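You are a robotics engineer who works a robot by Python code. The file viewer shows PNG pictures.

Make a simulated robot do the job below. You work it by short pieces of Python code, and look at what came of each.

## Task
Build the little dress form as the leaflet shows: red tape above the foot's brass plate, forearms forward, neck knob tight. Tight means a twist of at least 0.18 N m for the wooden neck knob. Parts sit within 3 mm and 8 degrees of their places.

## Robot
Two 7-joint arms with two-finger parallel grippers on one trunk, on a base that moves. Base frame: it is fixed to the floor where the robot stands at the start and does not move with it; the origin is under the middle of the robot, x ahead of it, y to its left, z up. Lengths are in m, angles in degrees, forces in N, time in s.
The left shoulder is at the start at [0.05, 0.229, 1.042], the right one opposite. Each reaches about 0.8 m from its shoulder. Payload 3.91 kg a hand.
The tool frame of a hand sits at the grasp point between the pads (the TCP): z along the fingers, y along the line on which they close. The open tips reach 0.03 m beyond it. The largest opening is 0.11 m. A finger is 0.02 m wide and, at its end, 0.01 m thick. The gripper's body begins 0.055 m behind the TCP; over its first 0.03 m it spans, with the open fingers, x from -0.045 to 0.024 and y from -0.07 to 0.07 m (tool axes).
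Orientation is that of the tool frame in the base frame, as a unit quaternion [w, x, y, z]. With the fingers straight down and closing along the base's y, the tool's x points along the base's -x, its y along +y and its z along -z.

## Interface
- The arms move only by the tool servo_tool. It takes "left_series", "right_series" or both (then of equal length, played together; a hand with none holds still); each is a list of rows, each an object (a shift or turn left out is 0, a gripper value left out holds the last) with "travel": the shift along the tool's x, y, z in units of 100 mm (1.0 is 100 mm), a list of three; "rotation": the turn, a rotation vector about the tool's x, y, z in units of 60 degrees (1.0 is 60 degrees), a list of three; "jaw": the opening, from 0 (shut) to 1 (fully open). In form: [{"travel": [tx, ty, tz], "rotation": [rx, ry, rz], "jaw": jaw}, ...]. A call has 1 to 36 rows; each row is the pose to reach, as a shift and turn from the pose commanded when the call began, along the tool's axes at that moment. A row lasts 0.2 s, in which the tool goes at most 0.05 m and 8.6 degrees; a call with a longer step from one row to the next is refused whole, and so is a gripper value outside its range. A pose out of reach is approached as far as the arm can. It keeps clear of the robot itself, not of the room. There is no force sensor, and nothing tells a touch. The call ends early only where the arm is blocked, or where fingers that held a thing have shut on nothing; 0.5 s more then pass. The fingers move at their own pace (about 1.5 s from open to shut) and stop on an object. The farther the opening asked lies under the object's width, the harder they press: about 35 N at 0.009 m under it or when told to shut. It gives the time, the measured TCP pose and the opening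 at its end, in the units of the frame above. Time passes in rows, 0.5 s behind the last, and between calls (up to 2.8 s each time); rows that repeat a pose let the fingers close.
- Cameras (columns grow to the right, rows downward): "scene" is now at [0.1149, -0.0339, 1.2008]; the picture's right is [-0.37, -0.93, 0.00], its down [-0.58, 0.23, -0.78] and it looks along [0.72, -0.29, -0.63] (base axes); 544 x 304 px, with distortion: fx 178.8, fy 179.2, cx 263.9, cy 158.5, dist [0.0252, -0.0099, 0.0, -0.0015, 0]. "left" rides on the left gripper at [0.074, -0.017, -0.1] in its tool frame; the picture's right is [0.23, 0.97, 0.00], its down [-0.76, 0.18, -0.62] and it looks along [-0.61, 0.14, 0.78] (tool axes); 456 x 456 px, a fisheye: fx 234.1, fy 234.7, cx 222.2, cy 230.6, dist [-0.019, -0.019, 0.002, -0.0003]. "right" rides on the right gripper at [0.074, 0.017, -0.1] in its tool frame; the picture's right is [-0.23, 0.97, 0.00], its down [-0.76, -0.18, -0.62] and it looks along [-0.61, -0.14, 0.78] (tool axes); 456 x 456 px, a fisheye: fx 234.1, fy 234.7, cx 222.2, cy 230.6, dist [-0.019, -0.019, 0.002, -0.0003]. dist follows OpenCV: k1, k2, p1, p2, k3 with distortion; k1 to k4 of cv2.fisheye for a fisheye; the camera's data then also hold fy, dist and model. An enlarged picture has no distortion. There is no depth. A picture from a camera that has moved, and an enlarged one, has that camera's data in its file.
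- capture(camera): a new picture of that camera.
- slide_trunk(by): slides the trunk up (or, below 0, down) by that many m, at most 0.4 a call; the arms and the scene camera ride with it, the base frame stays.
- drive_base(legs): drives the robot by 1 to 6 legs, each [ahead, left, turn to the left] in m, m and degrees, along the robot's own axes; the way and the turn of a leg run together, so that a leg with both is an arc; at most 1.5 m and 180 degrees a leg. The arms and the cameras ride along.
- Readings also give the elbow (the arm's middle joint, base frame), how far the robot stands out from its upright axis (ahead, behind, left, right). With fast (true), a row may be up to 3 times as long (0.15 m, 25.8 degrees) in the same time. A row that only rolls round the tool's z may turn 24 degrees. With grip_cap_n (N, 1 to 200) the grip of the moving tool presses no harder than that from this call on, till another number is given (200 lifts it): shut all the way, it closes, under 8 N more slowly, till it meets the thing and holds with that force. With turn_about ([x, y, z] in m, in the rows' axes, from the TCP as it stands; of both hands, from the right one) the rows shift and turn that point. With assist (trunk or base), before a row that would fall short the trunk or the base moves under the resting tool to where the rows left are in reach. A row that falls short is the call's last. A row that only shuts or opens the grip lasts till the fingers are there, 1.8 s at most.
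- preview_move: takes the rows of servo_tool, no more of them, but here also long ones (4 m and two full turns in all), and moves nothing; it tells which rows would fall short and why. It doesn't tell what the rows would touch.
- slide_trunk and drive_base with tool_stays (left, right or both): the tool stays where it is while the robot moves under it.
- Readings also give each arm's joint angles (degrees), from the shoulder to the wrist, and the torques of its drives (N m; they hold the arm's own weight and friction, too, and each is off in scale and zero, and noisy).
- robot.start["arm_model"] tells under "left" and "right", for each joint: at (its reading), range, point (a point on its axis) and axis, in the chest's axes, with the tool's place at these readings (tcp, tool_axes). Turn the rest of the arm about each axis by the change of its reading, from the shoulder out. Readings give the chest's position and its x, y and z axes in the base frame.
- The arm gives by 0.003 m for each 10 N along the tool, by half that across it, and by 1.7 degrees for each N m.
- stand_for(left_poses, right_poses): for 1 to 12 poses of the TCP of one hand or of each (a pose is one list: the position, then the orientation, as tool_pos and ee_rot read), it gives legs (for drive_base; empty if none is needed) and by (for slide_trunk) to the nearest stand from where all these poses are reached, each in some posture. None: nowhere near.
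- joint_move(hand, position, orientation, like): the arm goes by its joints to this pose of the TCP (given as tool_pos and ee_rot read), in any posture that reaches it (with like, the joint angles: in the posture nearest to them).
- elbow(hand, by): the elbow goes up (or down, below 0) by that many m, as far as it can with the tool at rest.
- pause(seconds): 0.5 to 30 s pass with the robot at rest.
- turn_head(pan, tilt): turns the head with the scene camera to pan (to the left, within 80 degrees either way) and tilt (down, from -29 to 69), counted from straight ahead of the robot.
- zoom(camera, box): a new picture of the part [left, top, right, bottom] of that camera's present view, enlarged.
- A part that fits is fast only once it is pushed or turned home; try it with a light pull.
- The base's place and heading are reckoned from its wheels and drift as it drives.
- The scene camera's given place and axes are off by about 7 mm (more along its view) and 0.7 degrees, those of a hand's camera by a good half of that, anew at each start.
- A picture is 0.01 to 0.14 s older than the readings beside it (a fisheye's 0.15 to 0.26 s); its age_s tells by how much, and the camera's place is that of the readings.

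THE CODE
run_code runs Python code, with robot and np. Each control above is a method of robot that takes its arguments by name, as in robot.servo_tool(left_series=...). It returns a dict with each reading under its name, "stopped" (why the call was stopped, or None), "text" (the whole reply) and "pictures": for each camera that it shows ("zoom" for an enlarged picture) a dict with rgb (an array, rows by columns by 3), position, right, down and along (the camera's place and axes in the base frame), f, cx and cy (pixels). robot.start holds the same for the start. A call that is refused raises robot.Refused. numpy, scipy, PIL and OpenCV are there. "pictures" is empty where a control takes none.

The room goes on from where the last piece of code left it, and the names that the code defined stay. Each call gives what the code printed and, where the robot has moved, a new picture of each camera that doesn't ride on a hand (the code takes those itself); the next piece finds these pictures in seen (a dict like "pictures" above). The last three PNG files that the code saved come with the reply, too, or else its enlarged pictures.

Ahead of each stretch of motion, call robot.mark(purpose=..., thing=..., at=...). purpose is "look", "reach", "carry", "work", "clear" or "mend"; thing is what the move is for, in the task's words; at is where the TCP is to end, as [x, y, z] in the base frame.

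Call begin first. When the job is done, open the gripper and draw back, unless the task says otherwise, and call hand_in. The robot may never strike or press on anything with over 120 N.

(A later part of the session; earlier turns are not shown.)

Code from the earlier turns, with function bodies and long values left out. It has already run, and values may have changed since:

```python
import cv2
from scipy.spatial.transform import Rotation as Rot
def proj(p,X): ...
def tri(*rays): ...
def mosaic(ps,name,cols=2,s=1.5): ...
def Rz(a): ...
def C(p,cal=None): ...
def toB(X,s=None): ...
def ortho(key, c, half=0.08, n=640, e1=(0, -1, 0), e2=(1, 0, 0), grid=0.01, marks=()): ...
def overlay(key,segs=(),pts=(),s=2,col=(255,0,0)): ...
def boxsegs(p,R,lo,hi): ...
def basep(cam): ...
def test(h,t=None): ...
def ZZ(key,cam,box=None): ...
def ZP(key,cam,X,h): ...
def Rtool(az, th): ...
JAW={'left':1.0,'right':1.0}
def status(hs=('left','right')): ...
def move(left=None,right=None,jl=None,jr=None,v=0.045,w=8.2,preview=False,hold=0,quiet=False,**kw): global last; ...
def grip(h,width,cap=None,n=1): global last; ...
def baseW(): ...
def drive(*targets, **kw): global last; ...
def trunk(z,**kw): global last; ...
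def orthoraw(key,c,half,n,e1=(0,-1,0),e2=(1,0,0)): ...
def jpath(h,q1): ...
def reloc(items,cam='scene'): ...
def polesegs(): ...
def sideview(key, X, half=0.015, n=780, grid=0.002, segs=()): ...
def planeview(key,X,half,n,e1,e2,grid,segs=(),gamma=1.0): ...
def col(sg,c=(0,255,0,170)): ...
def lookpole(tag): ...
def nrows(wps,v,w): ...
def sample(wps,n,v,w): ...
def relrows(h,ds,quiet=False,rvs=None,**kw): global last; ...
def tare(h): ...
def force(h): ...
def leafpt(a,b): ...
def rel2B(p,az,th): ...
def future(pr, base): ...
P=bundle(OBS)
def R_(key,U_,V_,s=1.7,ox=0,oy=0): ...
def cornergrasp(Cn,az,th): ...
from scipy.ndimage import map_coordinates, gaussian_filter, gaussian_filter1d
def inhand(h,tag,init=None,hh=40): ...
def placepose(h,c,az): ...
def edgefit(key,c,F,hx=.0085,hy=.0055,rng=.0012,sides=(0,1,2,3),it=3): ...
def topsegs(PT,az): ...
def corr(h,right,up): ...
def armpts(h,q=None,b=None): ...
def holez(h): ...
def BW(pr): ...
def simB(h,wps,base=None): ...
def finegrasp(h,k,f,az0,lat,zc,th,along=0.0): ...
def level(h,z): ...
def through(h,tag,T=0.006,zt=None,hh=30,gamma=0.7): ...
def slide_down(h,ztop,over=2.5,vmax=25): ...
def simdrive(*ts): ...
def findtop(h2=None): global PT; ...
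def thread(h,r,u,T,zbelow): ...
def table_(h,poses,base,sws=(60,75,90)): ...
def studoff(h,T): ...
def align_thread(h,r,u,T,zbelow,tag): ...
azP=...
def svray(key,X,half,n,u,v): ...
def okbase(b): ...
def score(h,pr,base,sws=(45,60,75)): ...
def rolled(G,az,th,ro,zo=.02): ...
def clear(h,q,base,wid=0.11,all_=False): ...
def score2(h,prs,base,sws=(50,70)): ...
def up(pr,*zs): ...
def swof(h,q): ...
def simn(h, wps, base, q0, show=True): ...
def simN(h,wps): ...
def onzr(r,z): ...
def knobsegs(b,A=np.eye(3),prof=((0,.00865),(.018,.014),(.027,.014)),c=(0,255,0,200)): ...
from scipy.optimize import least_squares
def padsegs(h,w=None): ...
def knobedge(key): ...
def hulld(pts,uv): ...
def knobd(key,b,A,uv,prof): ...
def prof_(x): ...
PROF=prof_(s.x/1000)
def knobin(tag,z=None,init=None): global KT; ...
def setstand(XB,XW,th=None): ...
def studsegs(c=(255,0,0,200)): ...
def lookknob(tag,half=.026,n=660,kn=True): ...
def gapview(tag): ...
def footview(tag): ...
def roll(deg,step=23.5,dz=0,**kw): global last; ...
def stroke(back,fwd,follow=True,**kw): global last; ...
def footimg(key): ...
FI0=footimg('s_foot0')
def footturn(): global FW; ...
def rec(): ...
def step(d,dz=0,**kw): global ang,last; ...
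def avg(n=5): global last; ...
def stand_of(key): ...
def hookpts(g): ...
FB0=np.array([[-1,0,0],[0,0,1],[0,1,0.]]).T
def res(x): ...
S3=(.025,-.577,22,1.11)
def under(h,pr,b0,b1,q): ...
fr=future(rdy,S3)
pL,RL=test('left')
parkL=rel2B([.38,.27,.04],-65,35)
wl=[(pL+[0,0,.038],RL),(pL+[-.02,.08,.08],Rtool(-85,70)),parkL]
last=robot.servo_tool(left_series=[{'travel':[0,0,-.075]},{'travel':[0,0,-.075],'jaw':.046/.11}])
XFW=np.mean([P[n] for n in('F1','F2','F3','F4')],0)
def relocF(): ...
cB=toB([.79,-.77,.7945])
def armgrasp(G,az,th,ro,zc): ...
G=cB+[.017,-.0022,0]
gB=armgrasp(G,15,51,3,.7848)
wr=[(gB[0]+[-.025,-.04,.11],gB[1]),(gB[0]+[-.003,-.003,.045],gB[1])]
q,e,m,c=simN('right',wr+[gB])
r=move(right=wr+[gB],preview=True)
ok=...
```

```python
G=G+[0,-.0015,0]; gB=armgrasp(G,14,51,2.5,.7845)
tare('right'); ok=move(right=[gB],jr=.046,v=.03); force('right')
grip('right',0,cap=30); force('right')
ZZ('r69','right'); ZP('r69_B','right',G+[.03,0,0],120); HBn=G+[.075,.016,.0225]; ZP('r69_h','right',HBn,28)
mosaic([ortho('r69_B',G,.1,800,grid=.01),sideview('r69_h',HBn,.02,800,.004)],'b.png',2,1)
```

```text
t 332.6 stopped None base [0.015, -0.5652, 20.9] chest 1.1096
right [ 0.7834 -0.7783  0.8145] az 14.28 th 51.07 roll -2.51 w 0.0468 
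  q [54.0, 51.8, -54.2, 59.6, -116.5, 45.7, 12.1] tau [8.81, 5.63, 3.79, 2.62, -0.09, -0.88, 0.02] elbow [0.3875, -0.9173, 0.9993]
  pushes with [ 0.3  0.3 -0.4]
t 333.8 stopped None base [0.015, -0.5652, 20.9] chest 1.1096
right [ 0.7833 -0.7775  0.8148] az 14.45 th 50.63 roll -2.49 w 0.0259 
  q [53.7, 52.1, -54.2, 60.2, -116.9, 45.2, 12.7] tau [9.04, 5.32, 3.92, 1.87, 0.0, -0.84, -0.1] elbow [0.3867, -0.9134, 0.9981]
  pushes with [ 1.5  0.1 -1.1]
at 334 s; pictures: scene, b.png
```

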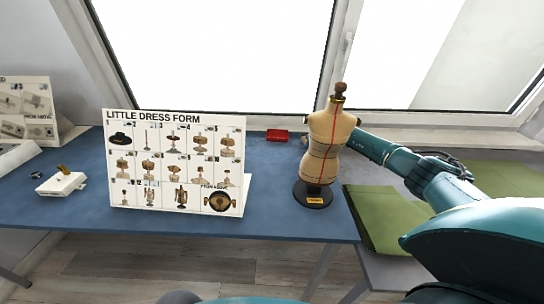

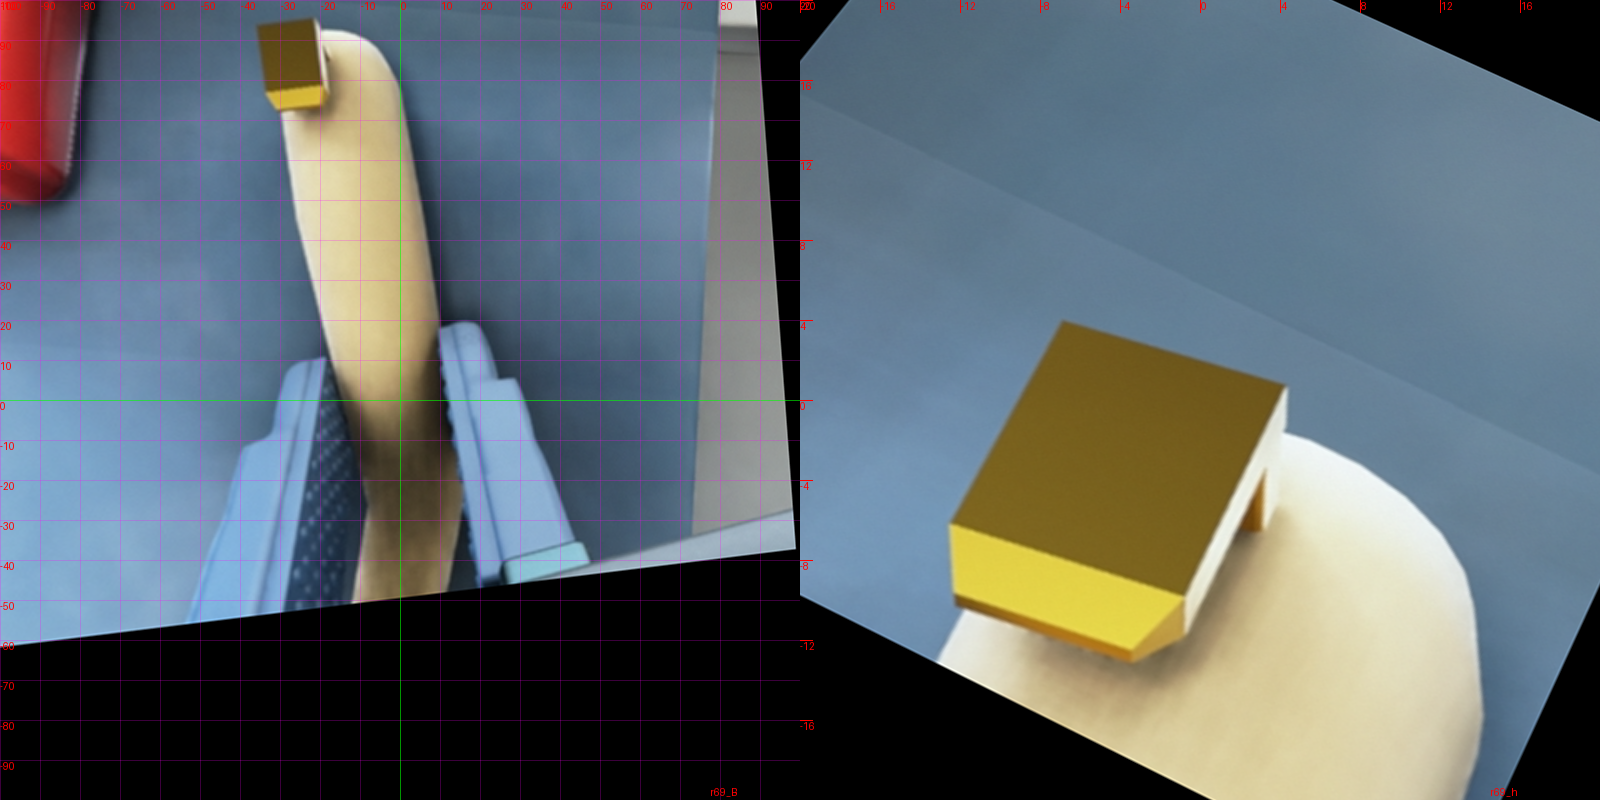

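```python
from scipy.ndimage import map_coordinates
HV=np.array([[d,n,s_] for d,ns,w in((0,(0,-3),6),(14,(0,-3),6),(17,(-1,-2),4.5)) for n,s_ in((ns[0],w),(ns[0],-w),(ns[1],-w),(ns[1],w))])/1000.
HF=[(0,1,2,3),(8,9,10,11)]+[(o+i,o+(i+1)%4,o+4+(i+1)%4,o+4+i) for o in(0,4) for i in range(4)]
def hookedges(o,F,cam):
    c=F.T@(cam-o); ce=HV.mean(0); es=set()
    for f in HF:
        v=HV[list(f)]; nn=np.cross(v[1]-v[0],v[2]-v[0]); nn/=np.linalg.norm(nn); nn*=np.sign(nn@(v.mean(0)-ce)); w=c-v.mean(0)
        if nn@w/np.linalg.norm(w)>.03: es|={tuple(sorted((f[i],f[(i+1)%4]))) for i in range(4)}
    es.discard((2,3)); out=[(HV[a],HV[b]) for a,b in es]
    if c[0]<0: out+=[(HV[i],HV[i]+[0,-.005,0]) for i in(2,3)]
    return out
ARMP=[(-.004,0,.011),(.006,0,.0143),(.032,-.001,.0146),(.103,-.005,.0123),(.13,.004,.012),(.193,.031,.0085)]
def hooksegs(o,F,cam,sgn=1,arm=True):
    sg=[(o+F@a,o+F@b,(255,0,0,220)) for a,b in hookedges(o,F,cam)]; a=np.linspace(0,2*np.pi,25)
    for d,f,r in ARMP if arm else ():
        ring=[o+F@[d,-.022+r*np.cos(t),sgn*f+r*np.sin(t)] for t in a]; sg+=[(x,y,(0,255,0,160)) for x,y in zip(ring[:-1],ring[1:])]
    return sg
def hookfit(keys,o0,F0,sp=2.,sr=4.,rngs=(.0012,.0007,.0004,.0003),soff=.6):
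    x=np.zeros(6+2*len(keys)); cams=[C(k_) for k_ in keys]; ims=[gaussian_filter(np.sqrt(c['rgb'].astype(float)),(1,1,0)) for c in cams]; cen=np.array([.008,-.0015,0])
    def pose(x):
        F=Rot.from_rotvec(np.radians(x[3:6])).as_matrix()@F0; return o0+F0@cen+x[:3]/1000-F@cen,F
    def pr(x,i,Pm):
        o,F=pose(x); return proj(cams[i],o+Pm@F.T+(cams[i]['right']*x[6+2*i]+cams[i]['down']*x[7+2*i])/1000*(i>0))
    for rg in rngs:
        obs=[]; o,F=pose(x)
        for i,c in enumerate(cams):
            px=np.linalg.norm(c['position']-o)/c['f']; Pm=[];Q=[];N=[];W=[]
            for a,b in hookedges(o,F,c['position']):
                ua,ub=pr(x,i,np.array([a,b])); L=np.linalg.norm(ub-ua)
                if L*px<.0014: continue
                t=(ub-ua)/L; nn=np.array([-t[1],t[0]]); m=max(1,int(L*px/.0015)); ss=np.linspace(-rg/px,rg/px,41)
                for tt in(np.arange(m)+1)/(m+1):
                    u=ua+(ub-ua)*tt; pts=u+ss[:,None,None]*nn+np.linspace(-1,1,5)[None,:,None]*t*.0004/px
                    prof=np.stack([map_coordinates(ims[i][...,ch],[pts[...,1],pts[...,0]],order=1,mode='nearest').mean(1) for ch in range(3)],1)
                    g=np.linalg.norm(np.gradient(prof,ss,axis=0),axis=1); j=(np.sqrt(g)*np.exp(-.5*(ss*px/rg)**2)).argmax()
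                    if 0<j<40 and g[j]>.06: Pm.append(a+(b-a)*tt);Q.append(u+ss[j]*nn);N.append(nn);W.append(min(1,g[j]/.25))
            obs.append([np.array(z) for z in(Pm,Q,N,W)]+[px])
        def r(x):
            out=[x[:3]/sp,x[3:6]/sr,x[6:]/soff]
            for i,(Pm,Q,N,W,px) in enumerate(obs):
                e=((pr(x,i,Pm)-Q)*N).sum(1)*px*1000/.08; out.append(W*np.sign(e)*np.sqrt(2*np.log1p(e*e/2)))
            return np.concatenate(out)
        s=least_squares(r,x+1e-4); x=s.x
    o,F=pose(x); print('fit shift',x[:3].round(2),'rot',x[3:6].round(2),'cam offs',x[6:].round(2),'n',[len(ob[0]) for ob in obs],'res %.2f'%np.median(np.abs(s.fun[len(x):])))
    return o,F
def hookpnp(rays,o0,F0,sp=10.,sr=10.):
    H=HV[[0,1,4,5,8,9]]
    def r(x):
        F=Rot.from_rotvec(np.radians(x[3:])).as_matrix()@F0; o=o0+x[:3]/1000
        return np.concatenate([x[:3]/sp,x[3:]/sr]+[np.cross(o+F@H[i]-ry[0],ry[1])*1000/.1 for i,ry in rays])
    x=least_squares(r,np.zeros(6)).x; return o0+x[:3]/1000,Rot.from_rotvec(np.radians(x[3:])).as_matrix()@F0
rays=[(i,svray('r69_h',HBn,.02,800,*uv)) for i,uv in enumerate([(262,320),(487,385),(149,523),(385,598),(154,593),(332,651)])]
o,Fh=hookpnp(rays,HBn,Rz(9)@FB0); o,Fh=hookfit(['r69_h'],o,Fh); print(o,Fh.T)
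HK={}
def sethk(h,o,F): p,R=test(h); HK[h]=(R.T@(o-p),R.T@F); print(h,'hook in tool',HK[h][0]*1000,'d',HK[h][1][:,0],'n',HK[h][1][:,1])
def hk(h): p,R=test(h); return p+R@HK[h][0],R@HK[h][1]
def hkpose(h,o,F): R=F@HK[h][1].T; return o-R@HK[h][0],R
sethk('right',o,Fh)
sg=hooksegs(o,Fh,C('r69_h')['position'])
mosaic([planeview('r69_B',G,.1,800,np.array([0,-1.,0]),np.array([1.,0,0]),.01,sg),sideview('r69_h',HBn,.02,800,.004,sg)],'b.png',2,1)
```

```text
fit shift [ 0.14  0.08 -0.19] rot [-0.8   0.05 -0.16] cam offs [0. 0.] n [76] res 0.19
[ 0.8709 -0.7555  0.8185] [[-0.991  -0.1339  0.0044]
 [ 0.0044  0.0002  1.    ]
 [-0.1339  0.991   0.0004]]
right hook in tool [72.2314  0.4141 54.3551] d [-0.7684 -0.1177 -0.629 ] n [ 0.6368 -0.0425 -0.7699]
at 334 s; pictures: b.png
```

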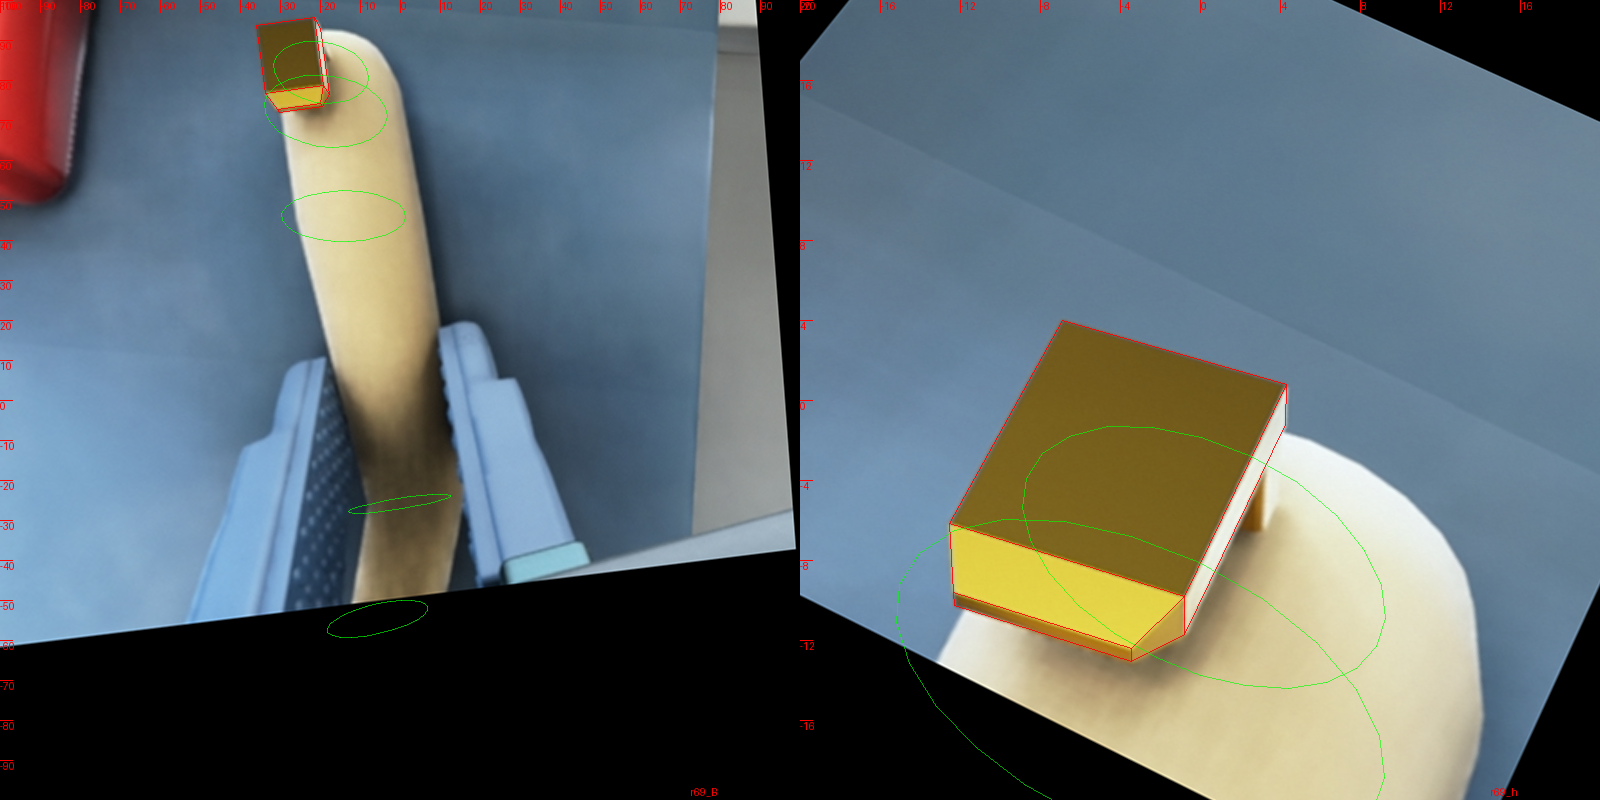

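```python
ARMP=[(-.004,-.003,.011),(.006,-.0032,.0143),(.032,-.0045,.0146),(.103,-.0087,.0123),(.13,0,.012),(.193,.027,.0085)]; AN=-.0235
def hooksegs(o,F,cam,sgn=1,arm=True):
    sg=[(o+F@a,o+F@b,(255,0,0,220)) for a,b in hookedges(o,F,cam)]; a=np.linspace(0,2*np.pi,25)
    for d,f,r in ARMP if arm else ():
        ring=[o+F@[d,AN+r*np.cos(t),sgn*f+r*np.sin(t)] for t in a]; sg+=[(x,y,(0,255,0,160)) for x,y in zip(ring[:-1],ring[1:])]
    return sg
def hangF(az,tilt=0):
    # hook frame with n along azimuth az; tilt swings the arm's lower end toward n
    n=Rz(az)[:,0]; t=np.radians(tilt); d=np.array([0,0,-1.])*np.cos(t)+n*np.sin(t); n2=n*np.cos(t)+np.array([0,0,1.])*np.sin(t); return np.array([d,n2,np.cross(d,n2)]).T
def takepose(o,F,sgn,th=62):
    Rl=Rot.from_rotvec(np.radians([0,sgn*2.9,0])).as_matrix()@hangF(0).T@Rtool(0,th); R=F@Rl
    return o+F@[.040,AN,-sgn*.0049]-R@[-.01,0,.03],R
print(Rot.from_rotvec(np.radians([0,2.9,0])).as_matrix()[:,0])
S4=(.022,-.578,-8,1.11)
oH=np.array([.42,-.56,1.15]); FH=hangF(-108,38)
gvW=hkpose('right',oH,FH); tkW=takepose(oH,FH,1); print(gvW[0],gvW[1][:,2],tkW[0],tkW[1][:,2])
preT=(tkW[0]-.06*tkW[1][:,2],tkW[1])
pR,RR=test('right'); wr1=[(pR+[0,-.003,.045],RR),(pR+[-.025,-.045,.12],RR),(toB([.68,-.91,1.04]),Rtool(24,38))]
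q=simN('right',wr1)[0]; b0=baseW(); print(min(clear('right',q,b0+(np.array(S4)-b0)*t) for t in np.linspace(0,1,12)),min(clear('left',last['left_joint angles'],b0+(np.array(S4)-b0)*t) for t in np.linspace(0,1,12)))
qr=simn('right',[(np.array([.36,-.85,1.09]),Rtool(35,18)),gvW],S4,q)[0]
ql=simn('left',[preT,tkW],S4,last['left_joint angles'])[0]
oS=P['sockL']+[0,-.0015,.003]; hg=takepose(oS,hangF(-92),1)
simn('left',[(hg[0]+[-.02,.04,.04],hg[1]),(hg[0]+[0,0,.02],hg[1]),hg],S4,ql)
```

```text
[ 0.9987  0.     -0.0506]
[ 0.4135 -0.6126  1.0767] [0.2048 0.9786 0.0217] [ 0.4285 -0.5447  1.1253] [-0.2396 -0.882  -0.4058]
right err 0.0000 margin 47 clear 0.034 ('fore', 'form', 1) of 13 end 0.076 ('body', 'top') q [ 52.  98. -48.  95. -80.  42.  -6.] sw 91
(np.float64(0.07601765107759173), 'body', 'top') (np.float64(0.17033474864158044), 'body', 'leaf')
right err 0.0132 margin 1 clear 0.045 ('body', 'form', 25) of 25 end 0.045 ('body', 'form') q [ 50.  40. -50. 121. -67.  30. -44.] sw 59
left err 0.0000 margin 27 clear 0.107 ('body', 'leaf', 10) of 10 end 0.107 ('body', 'leaf') q [ 63.  46. -36. 110. -57.  74. -38.] sw 54
left err 0.0000 margin 24 clear 0.058 ('cam', 'top', 11) of 11 end 0.058 ('cam', 'top') q [ 89.  20. -67.  77. -86.  86. -27.] sw 71
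at 334 s; pictures: none, as the robot has not moved
```

```python
wr2=[(np.array([.43,-.98,1.07]),Rtool(55,15)),(np.array([.41,-.80,1.08]),Rtool(80,3)),gvW]
qr,e,m,c=simn('right',wr2,S4,q)
assert m>5 and c[0]>.03
robot.mark(purpose='carry',thing='arm',at=toB(gvW[0]).tolist())
ok=move(right=wr1)
def seehook(h,tag,cams,hh=None,sgn=1,n=640,half=.025,**kw):
    o,F=hk(h); X=o+F@[.008,-.003,0]; keys=[]
    for cam in cams:
        key=cam[0]+'_hk'+tag; b=C(basep(cam)); ZP(key,cam,X,max(10,.027*b['f']/np.linalg.norm(b['position']-X))); keys.append(key)
    o,F=hookfit(keys,o,F,**kw); sethk(h,o,F)
    return [sideview(k_,X,half,n,.004,hooksegs(o,F,C(k_)['position'],sgn)) for k_ in keys]
ims=seehook('right','b1',['right'],rngs=(.003,.002,.001,.0005,.0003),sp=3); ZZ('r70','right')
mosaic(ims+[C('r70')],'a.png',2,1)
```

```text
right err 0.0000 margin 23 clear 0.039 ('body', 'form', 23) of 27 end 0.045 ('body', 'form') q [ 71.  47. -75. 121. -30.  16. -74.] sw 79
t 335.8 stopped None base [0.015, -0.5652, 20.9] chest 1.1096
right [ 0.667 -0.907  1.04 ] az 23.62 th 38.36 roll -0.28 w 0.0259 
  q [50.3, 98.0, -46.6, 95.0, -80.7, 42.0, -4.6] tau [4.24, 7.57, 5.53, -1.22, -0.01, -1.03, -0.04] elbow [0.2446, -1.0528, 1.1372]
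fit shift [ 0.04  0.17 -0.07] rot [-0.23 -0.19  0.65] cam offs [0. 0.] n [76] res 0.35
right hook in tool [72.2507  0.168  54.4778] d [-0.7705 -0.1056 -0.6287] n [ 0.6353 -0.045  -0.771 ]
at 336 s; pictures: scene, a.png
```

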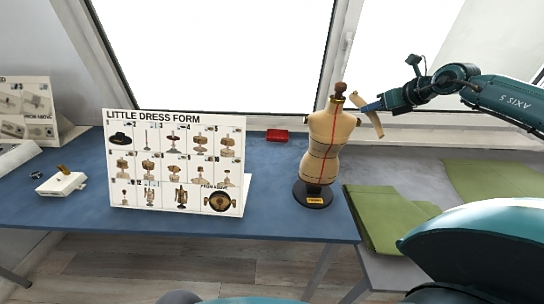

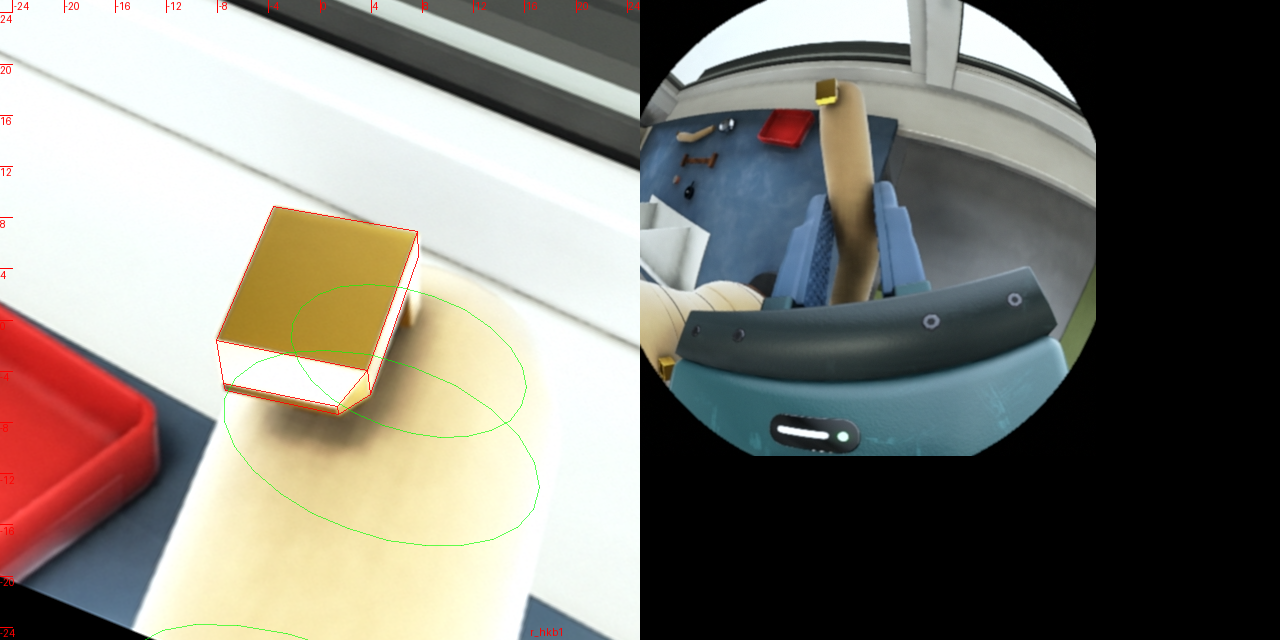

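```python
assert simdrive(S4)>.05
drive(S4[:3]); relocF()
oH=toB([.425,-.56,1.18]); FH=hangF(-107,36)
gv=hkpose('right',oH,FH); tk=takepose(oH,FH,1); preT=(tk[0]-.062*tk[1][:,2],tk[1])
wr2=[(toB([.43,-.98,1.08]),Rtool(55,15)),(toB([.41,-.80,1.10]),Rtool(80,3)),gv]
qr,e,m,c=simN('right',wr2); simN('left',[preT,tk])
r=move(left=[preT],right=wr2,preview=True)
if 'every row' in r['text'] and c[0]>.03:
    ok=move(left=[preT],right=wr2,jl=.05)
    ims=seehook('right','b2',['right','scene'],rngs=(.002,.001,.0005,.0003),soff=1.5); ZZ('r71','right'); ZZ('l71','left')
    o,Fh=hk('right'); X=o+Fh@[.03,AN,0]; ZP('l71_B','left',X,70)
    mosaic(ims+[sideview('l71_B',X,.05,640,.005,hooksegs(o,Fh,C('l71_B')['position']))],'a.png',3,1); mosaic([C('r71'),C('l71')],'b.png',2,1.5)
```

```text
left (np.float64(0.17010710910789112), 'body', 'leaf')
right (np.float64(0.07740577583577152), 'body', 'top')
[[ -0.001   0.    -29.95 ]] None -> [ 0.0222 -0.5781 -8.0501  1.1096]
plate 0.9898459 [-0.001  -0.0015  0.    ]
stand [-0.0009 -0.013   0.0183] [ 0.0232 -0.5766 -8.0501  1.1096]
right err 0.0000 margin 25 clear 0.039 ('body', 'form', 23) of 27 end 0.044 ('body', 'form') q [ 71.  46. -71. 118. -31.  20. -70.] sw 76
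left err 0.0000 margin 28 clear 0.128 ('body', 'leaf', 9) of 9 end 0.128 ('body', 'leaf') q [ 69.  44. -36. 108. -58.  76. -32.] sw 53
19 rows: every row is in reach
t 341.9 stopped None base [0.013, -0.5648, -9.1] chest 1.1091
left [ 0.4398 -0.485   1.1826] az -105.50 th 26.04 roll -2.26 w 0.049 
  q [71.1, 47.6, -31.6, 102.0, -52.0, 84.8, -35.5] tau [7.0, 4.08, 5.97, -0.54, 0.05, -1.08, 0.09] elbow [0.34, -0.1592, 1.0545]
right [ 0.4104 -0.6054  1.1043] az 78.67 th -3.00 roll 3.26 w 0.0258 
  q [72.0, 45.8, -71.6, 118.4, -30.0, 19.3, -69.7] tau [7.32, 0.97, 4.75, 1.19, 0.23, -0.62, -0.1] elbow [0.2116, -1.0386, 1.0445]
fit shift [-0.33 -1.31 -0.09] rot [0.16 0.61 0.14] cam offs [-0.   -0.   -2.29  0.57] n [76, 58] res 0.21
right hook in tool [72.225   0.1714 53.123 ] d [-0.7698 -0.113  -0.6282] n [ 0.6351 -0.0364 -0.7716]
at 342 s; pictures: scene, a.png, b.png
```

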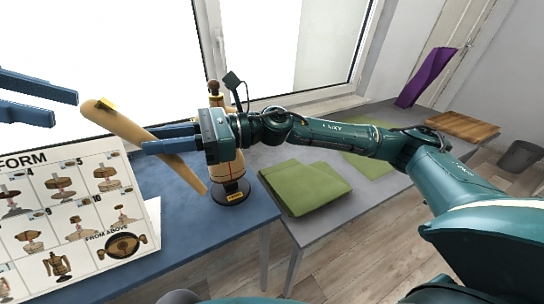

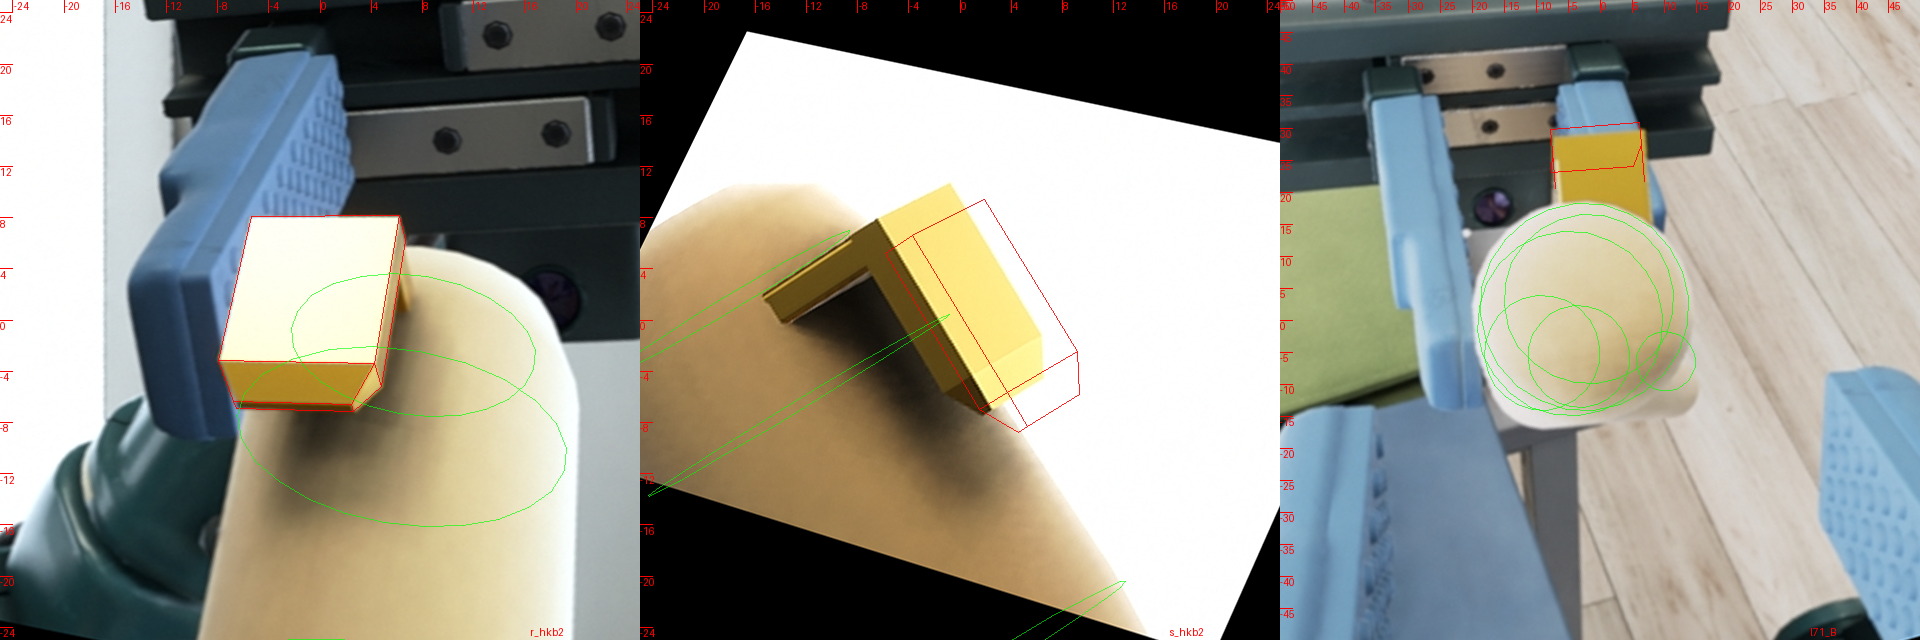

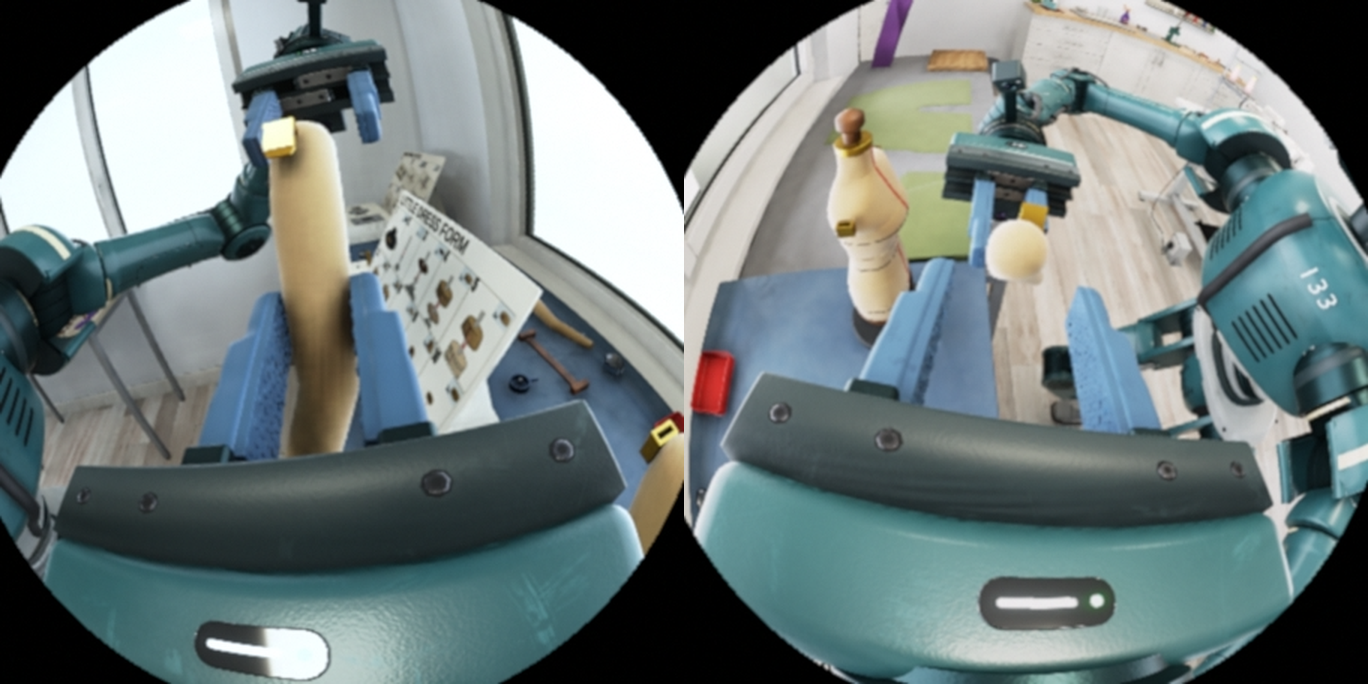

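```python
ims=seehook('right','b3',['right']); o,Fh=hk('right'); tk=takepose(o,Fh,1)
robot.mark(purpose='reach',thing='arm',at=tk[0].tolist())
ok=move(left=[tk],jl=.042,v=.03)
o,Fh=hk('right'); X=o+Fh@[.025,AN+.008,0]; ims=[]
for cam,h in(('left',60),('right',55),('scene',32)):
    key=cam[0]+'72'; ZP(key,cam,X,h); ims.append(sideview(key,X,.04,640,.005,hooksegs(o,Fh,C(key)['position'])+padsegs('left')))
mosaic(ims,'a.png',3,1)
```

```text
fit shift [-0.01 -0.64 -0.04] rot [-0.39  0.07 -0.05] cam offs [0. 0.] n [76] res 0.17
right hook in tool [72.1852  0.288  52.5377] d [-0.7654 -0.1132 -0.6335] n [ 0.6404 -0.0368 -0.7672]
t 343.1 stopped None base [0.013, -0.5647, -9.1] chest 1.1083
left [ 0.424  -0.5414  1.1547] az -105.06 th 25.32 roll -1.51 w 0.042 
  q [68.6, 43.2, -35.9, 108.2, -58.2, 76.2, -31.4] tau [7.08, 2.6, 6.14, -0.69, -0.01, -1.09, 0.07] elbow [0.3482, -0.1801, 1.0375]
at 343 s; pictures: scene, a.png
```

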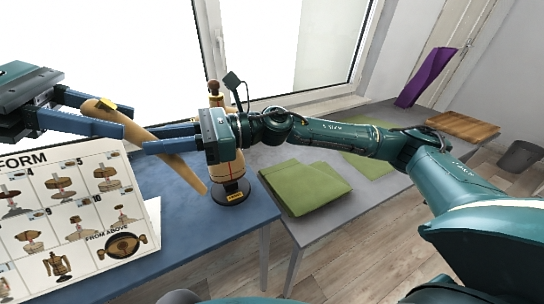

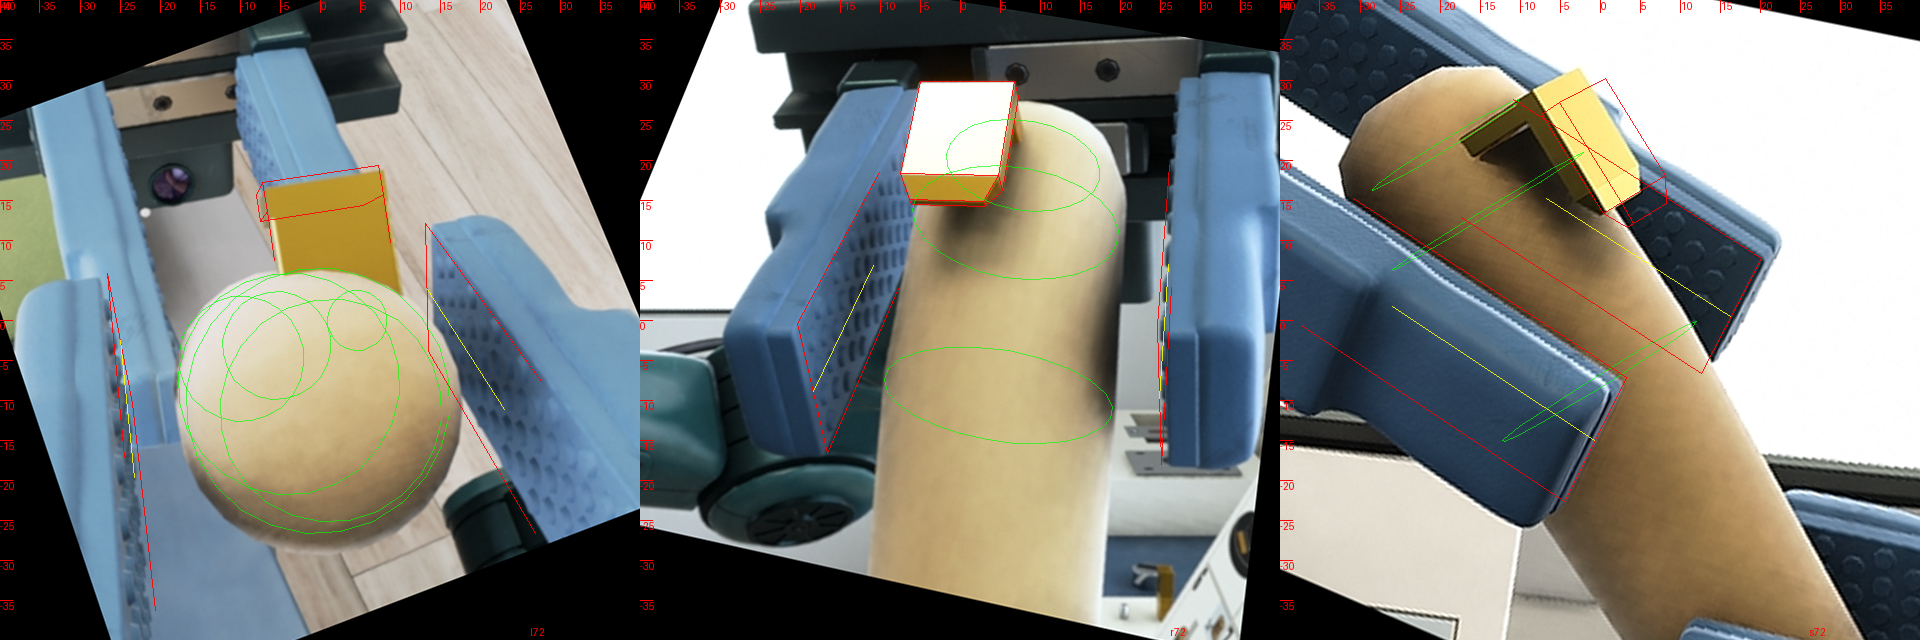

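```python
grip('left',0,cap=35)
assert .025<last['left_grip_width']<.031
o,Fh=hk('right'); sethk('left',o-Fh[:,1]*.001,Fh)
pR,RR=test('right'); bk=(pR-RR[:,2]*.055+[-.0,0,0],RR)
robot.mark(purpose='clear',thing='arm',at=bk[0].tolist())
grip('right',.055); ok=move(right=[bk])
ims=seehook('left','b4',['left','right','scene'],rngs=(.003,.002,.001,.0005,.0003),soff=1.5)
mosaic(ims,'a.png',3,1)
SLb=toB(P['sockL']); ZP('s73_sL','scene',SLb,10); ZP('l73_sL','left',SLb,18); ZP('r73_sL','right',SLb,20)
def socksegs(X,az,c=(0,255,255,220)):
    return col(boxsegs(X,Rz(az),[-.0045,-.009,-.012],[.0045,.009,0]),c)+col(boxsegs(X,Rz(az),[-.002,-.0065,-1e-6],[.002,.0065,0]),c)
mosaic([sideview(k_,SLb,.016,640,.002,socksegs(SLb,azP)) for k_ in('s73_sL','l73_sL')],'b.png',2,1)
```

```text
t 344.3 stopped None base [0.013, -0.5648, -9.1] chest 1.1083
left [ 0.424  -0.5414  1.1547] az -105.06 th 25.28 roll -1.50 w 0.0282 
  q [68.6, 43.3, -35.8, 108.2, -58.2, 76.2, -31.4] tau [7.51, 2.96, 5.9, -1.05, 0.04, -0.96, 0.04] elbow [0.3482, -0.1801, 1.0375]
left hook in tool [28.4556  3.1151  4.8498] d [-0.4703  0.0485  0.8812] n [0.8823 0.0015 0.4708]
t 345.1 stopped None base [0.013, -0.5648, -9.1] chest 1.1083
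right [ 0.4103 -0.6058  1.1042] az 78.79 th -2.98 roll 3.27 w 0.0549 
  q [72.0, 45.8, -71.6, 118.4, -30.0, 19.4, -69.7] tau [7.61, 0.4, 4.56, 0.91, 0.23, -0.54, -0.05] elbow [0.2138, -1.0414, 1.0435]
t 346.0 stopped None base [0.013, -0.5648, -9.1] chest 1.1083
right [ 0.3997 -0.6584  1.1013] az 78.66 th -3.01 roll 3.31 w 0.0549 
  q [64.8, 54.6, -63.8, 120.3, -26.1, 27.5, -73.6] tau [6.87, 1.32, 4.56, 0.58, 0.37, -0.35, -0.12] elbow [0.1688, -1.0683, 1.0342]
fit shift [-0.52  0.69 -0.32] rot [ 0.6  -0.72  0.75] cam offs [-0.    0.   -0.34  0.57 -0.26  0.29] n [21, 63, 67] res 0.27
left hook in tool [28.0423  3.9144  4.5649] d [-0.4824  0.0335  0.8753] n [ 0.8757 -0.0033  0.4828]
at 346 s; pictures: scene, a.png, b.png
```

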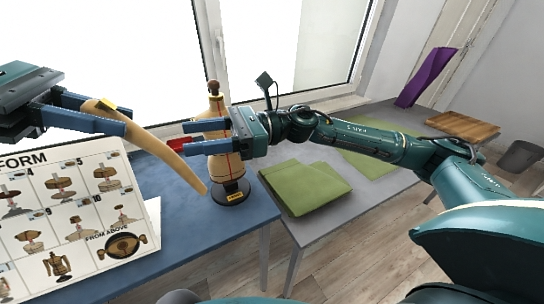

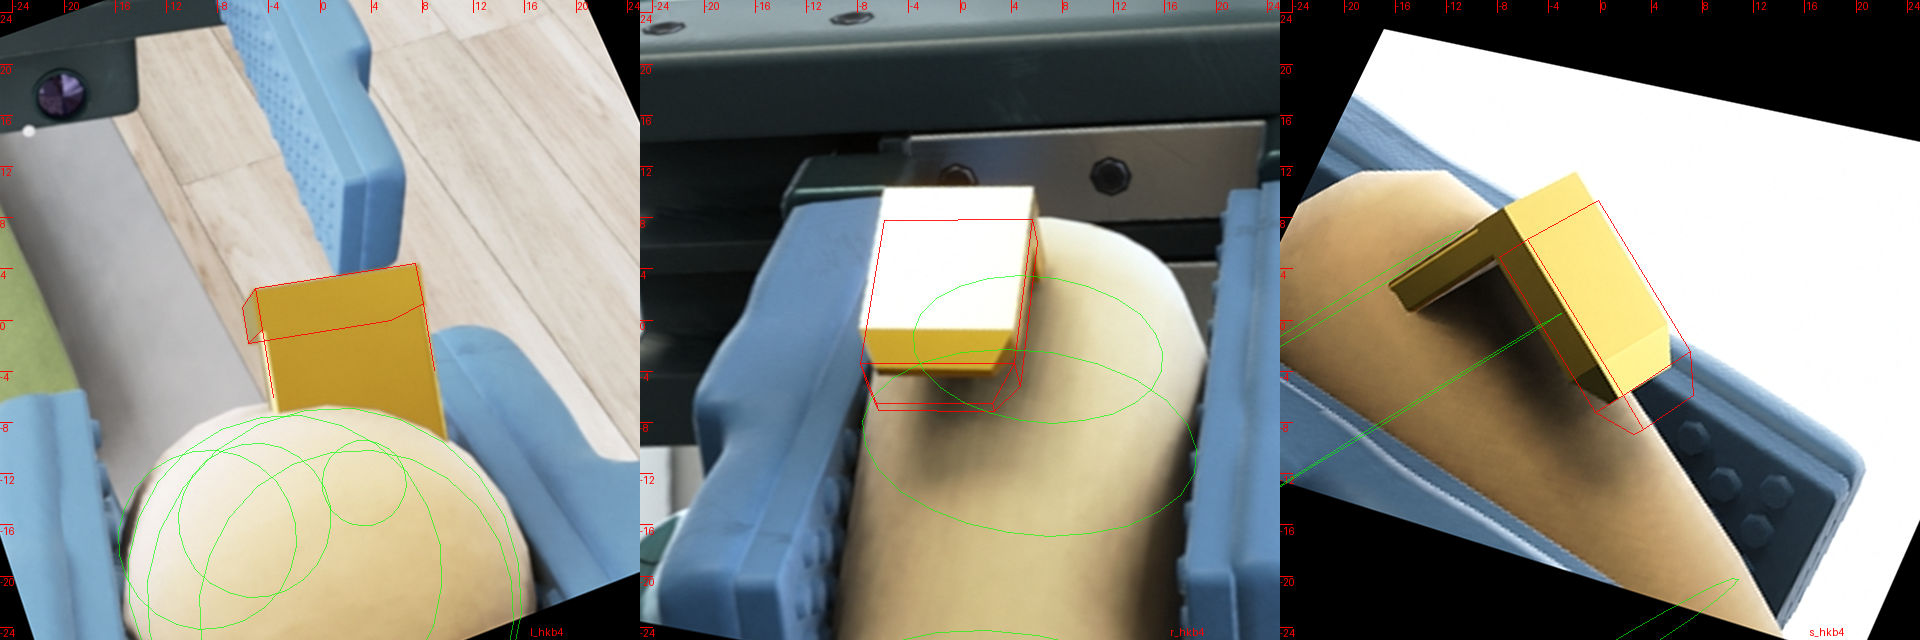

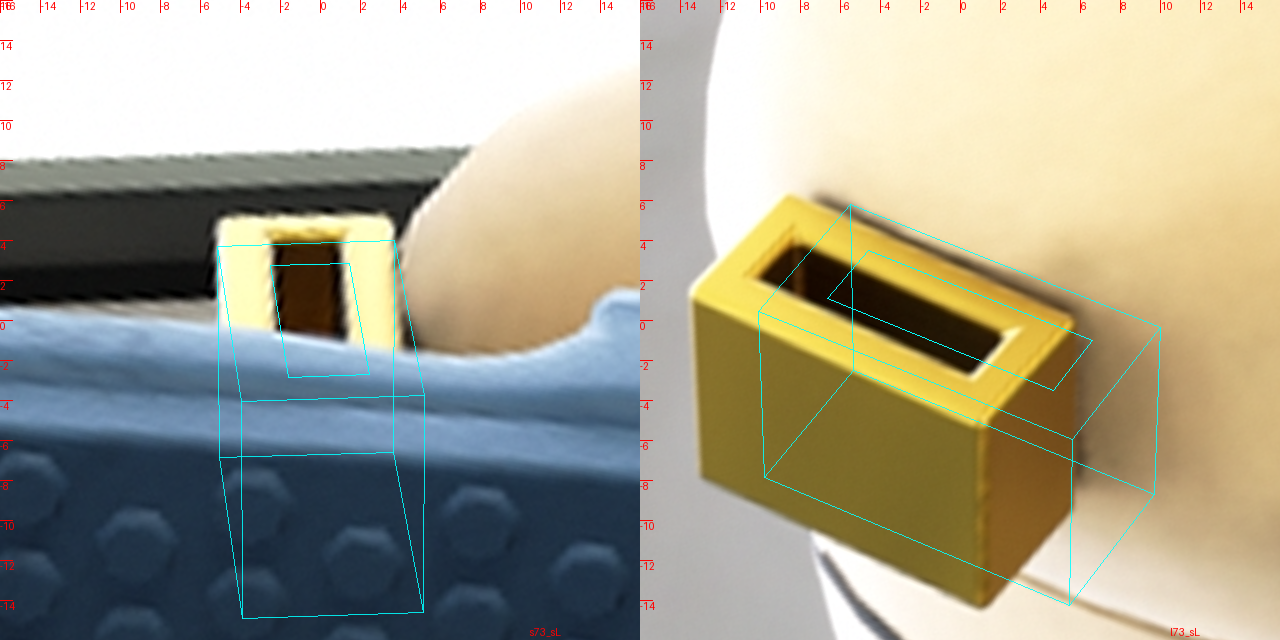

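```python
o,Fh=hk('left'); sethk('left',o-Fh[:,0]*.003,Fh)
ims=seehook('left','b5',['left','right','scene'],rngs=(.001,.0007,.0005,.0003),soff=.7)
mosaic(ims,'a.png',3,1)
a,ea=tri(svray('s73_sL',SLb,.016,640,319,292),svray('l73_sL',SLb,.016,640,243,309)); print(a,a-SLb,ea)
A0=toB(P['axis'])*[1,1,0]; X=A0+[0,0,1.125]; ims=[]
for cam,h in(('left',28),('scene',16)):
    key=cam[0]+'73k'; ZP(key,cam,X,h); ims.append(sideview(key,X,.03,640,.002,knobsegs(A0+[0,0,1.116],prof=PROF[:3]+((0,.019),))))
ims.append(planeview('l73_sL',a,.016,640,np.array([0,-1.,0]),np.array([1.,0,0]),.002,socksegs(a,azP)))
mosaic(ims,'b.png',3,1)
```

```text
left hook in tool [29.4896  3.814   1.9391] d [-0.4824  0.0335  0.8753] n [ 0.8757 -0.0033  0.4828]
fit shift [ 0.48  0.11 -0.13] rot [ 0.24  0.38 -0.52] cam offs [ 0.    0.   -0.88 -0.22 -0.25  0.24] n [21, 81, 76] res 0.32
left hook in tool [29.2692  3.2938  1.803 ] d [-0.4842  0.0448  0.8738] n [ 0.8747 -0.0003  0.4847]
[ 0.5461 -0.6692  1.0627] [ 0.0044 -0.0003 -0.0009] [np.float64(0.0004025207203387201), np.float64(0.0004025207203386783)]
at 346 s; pictures: a.png, b.png
```

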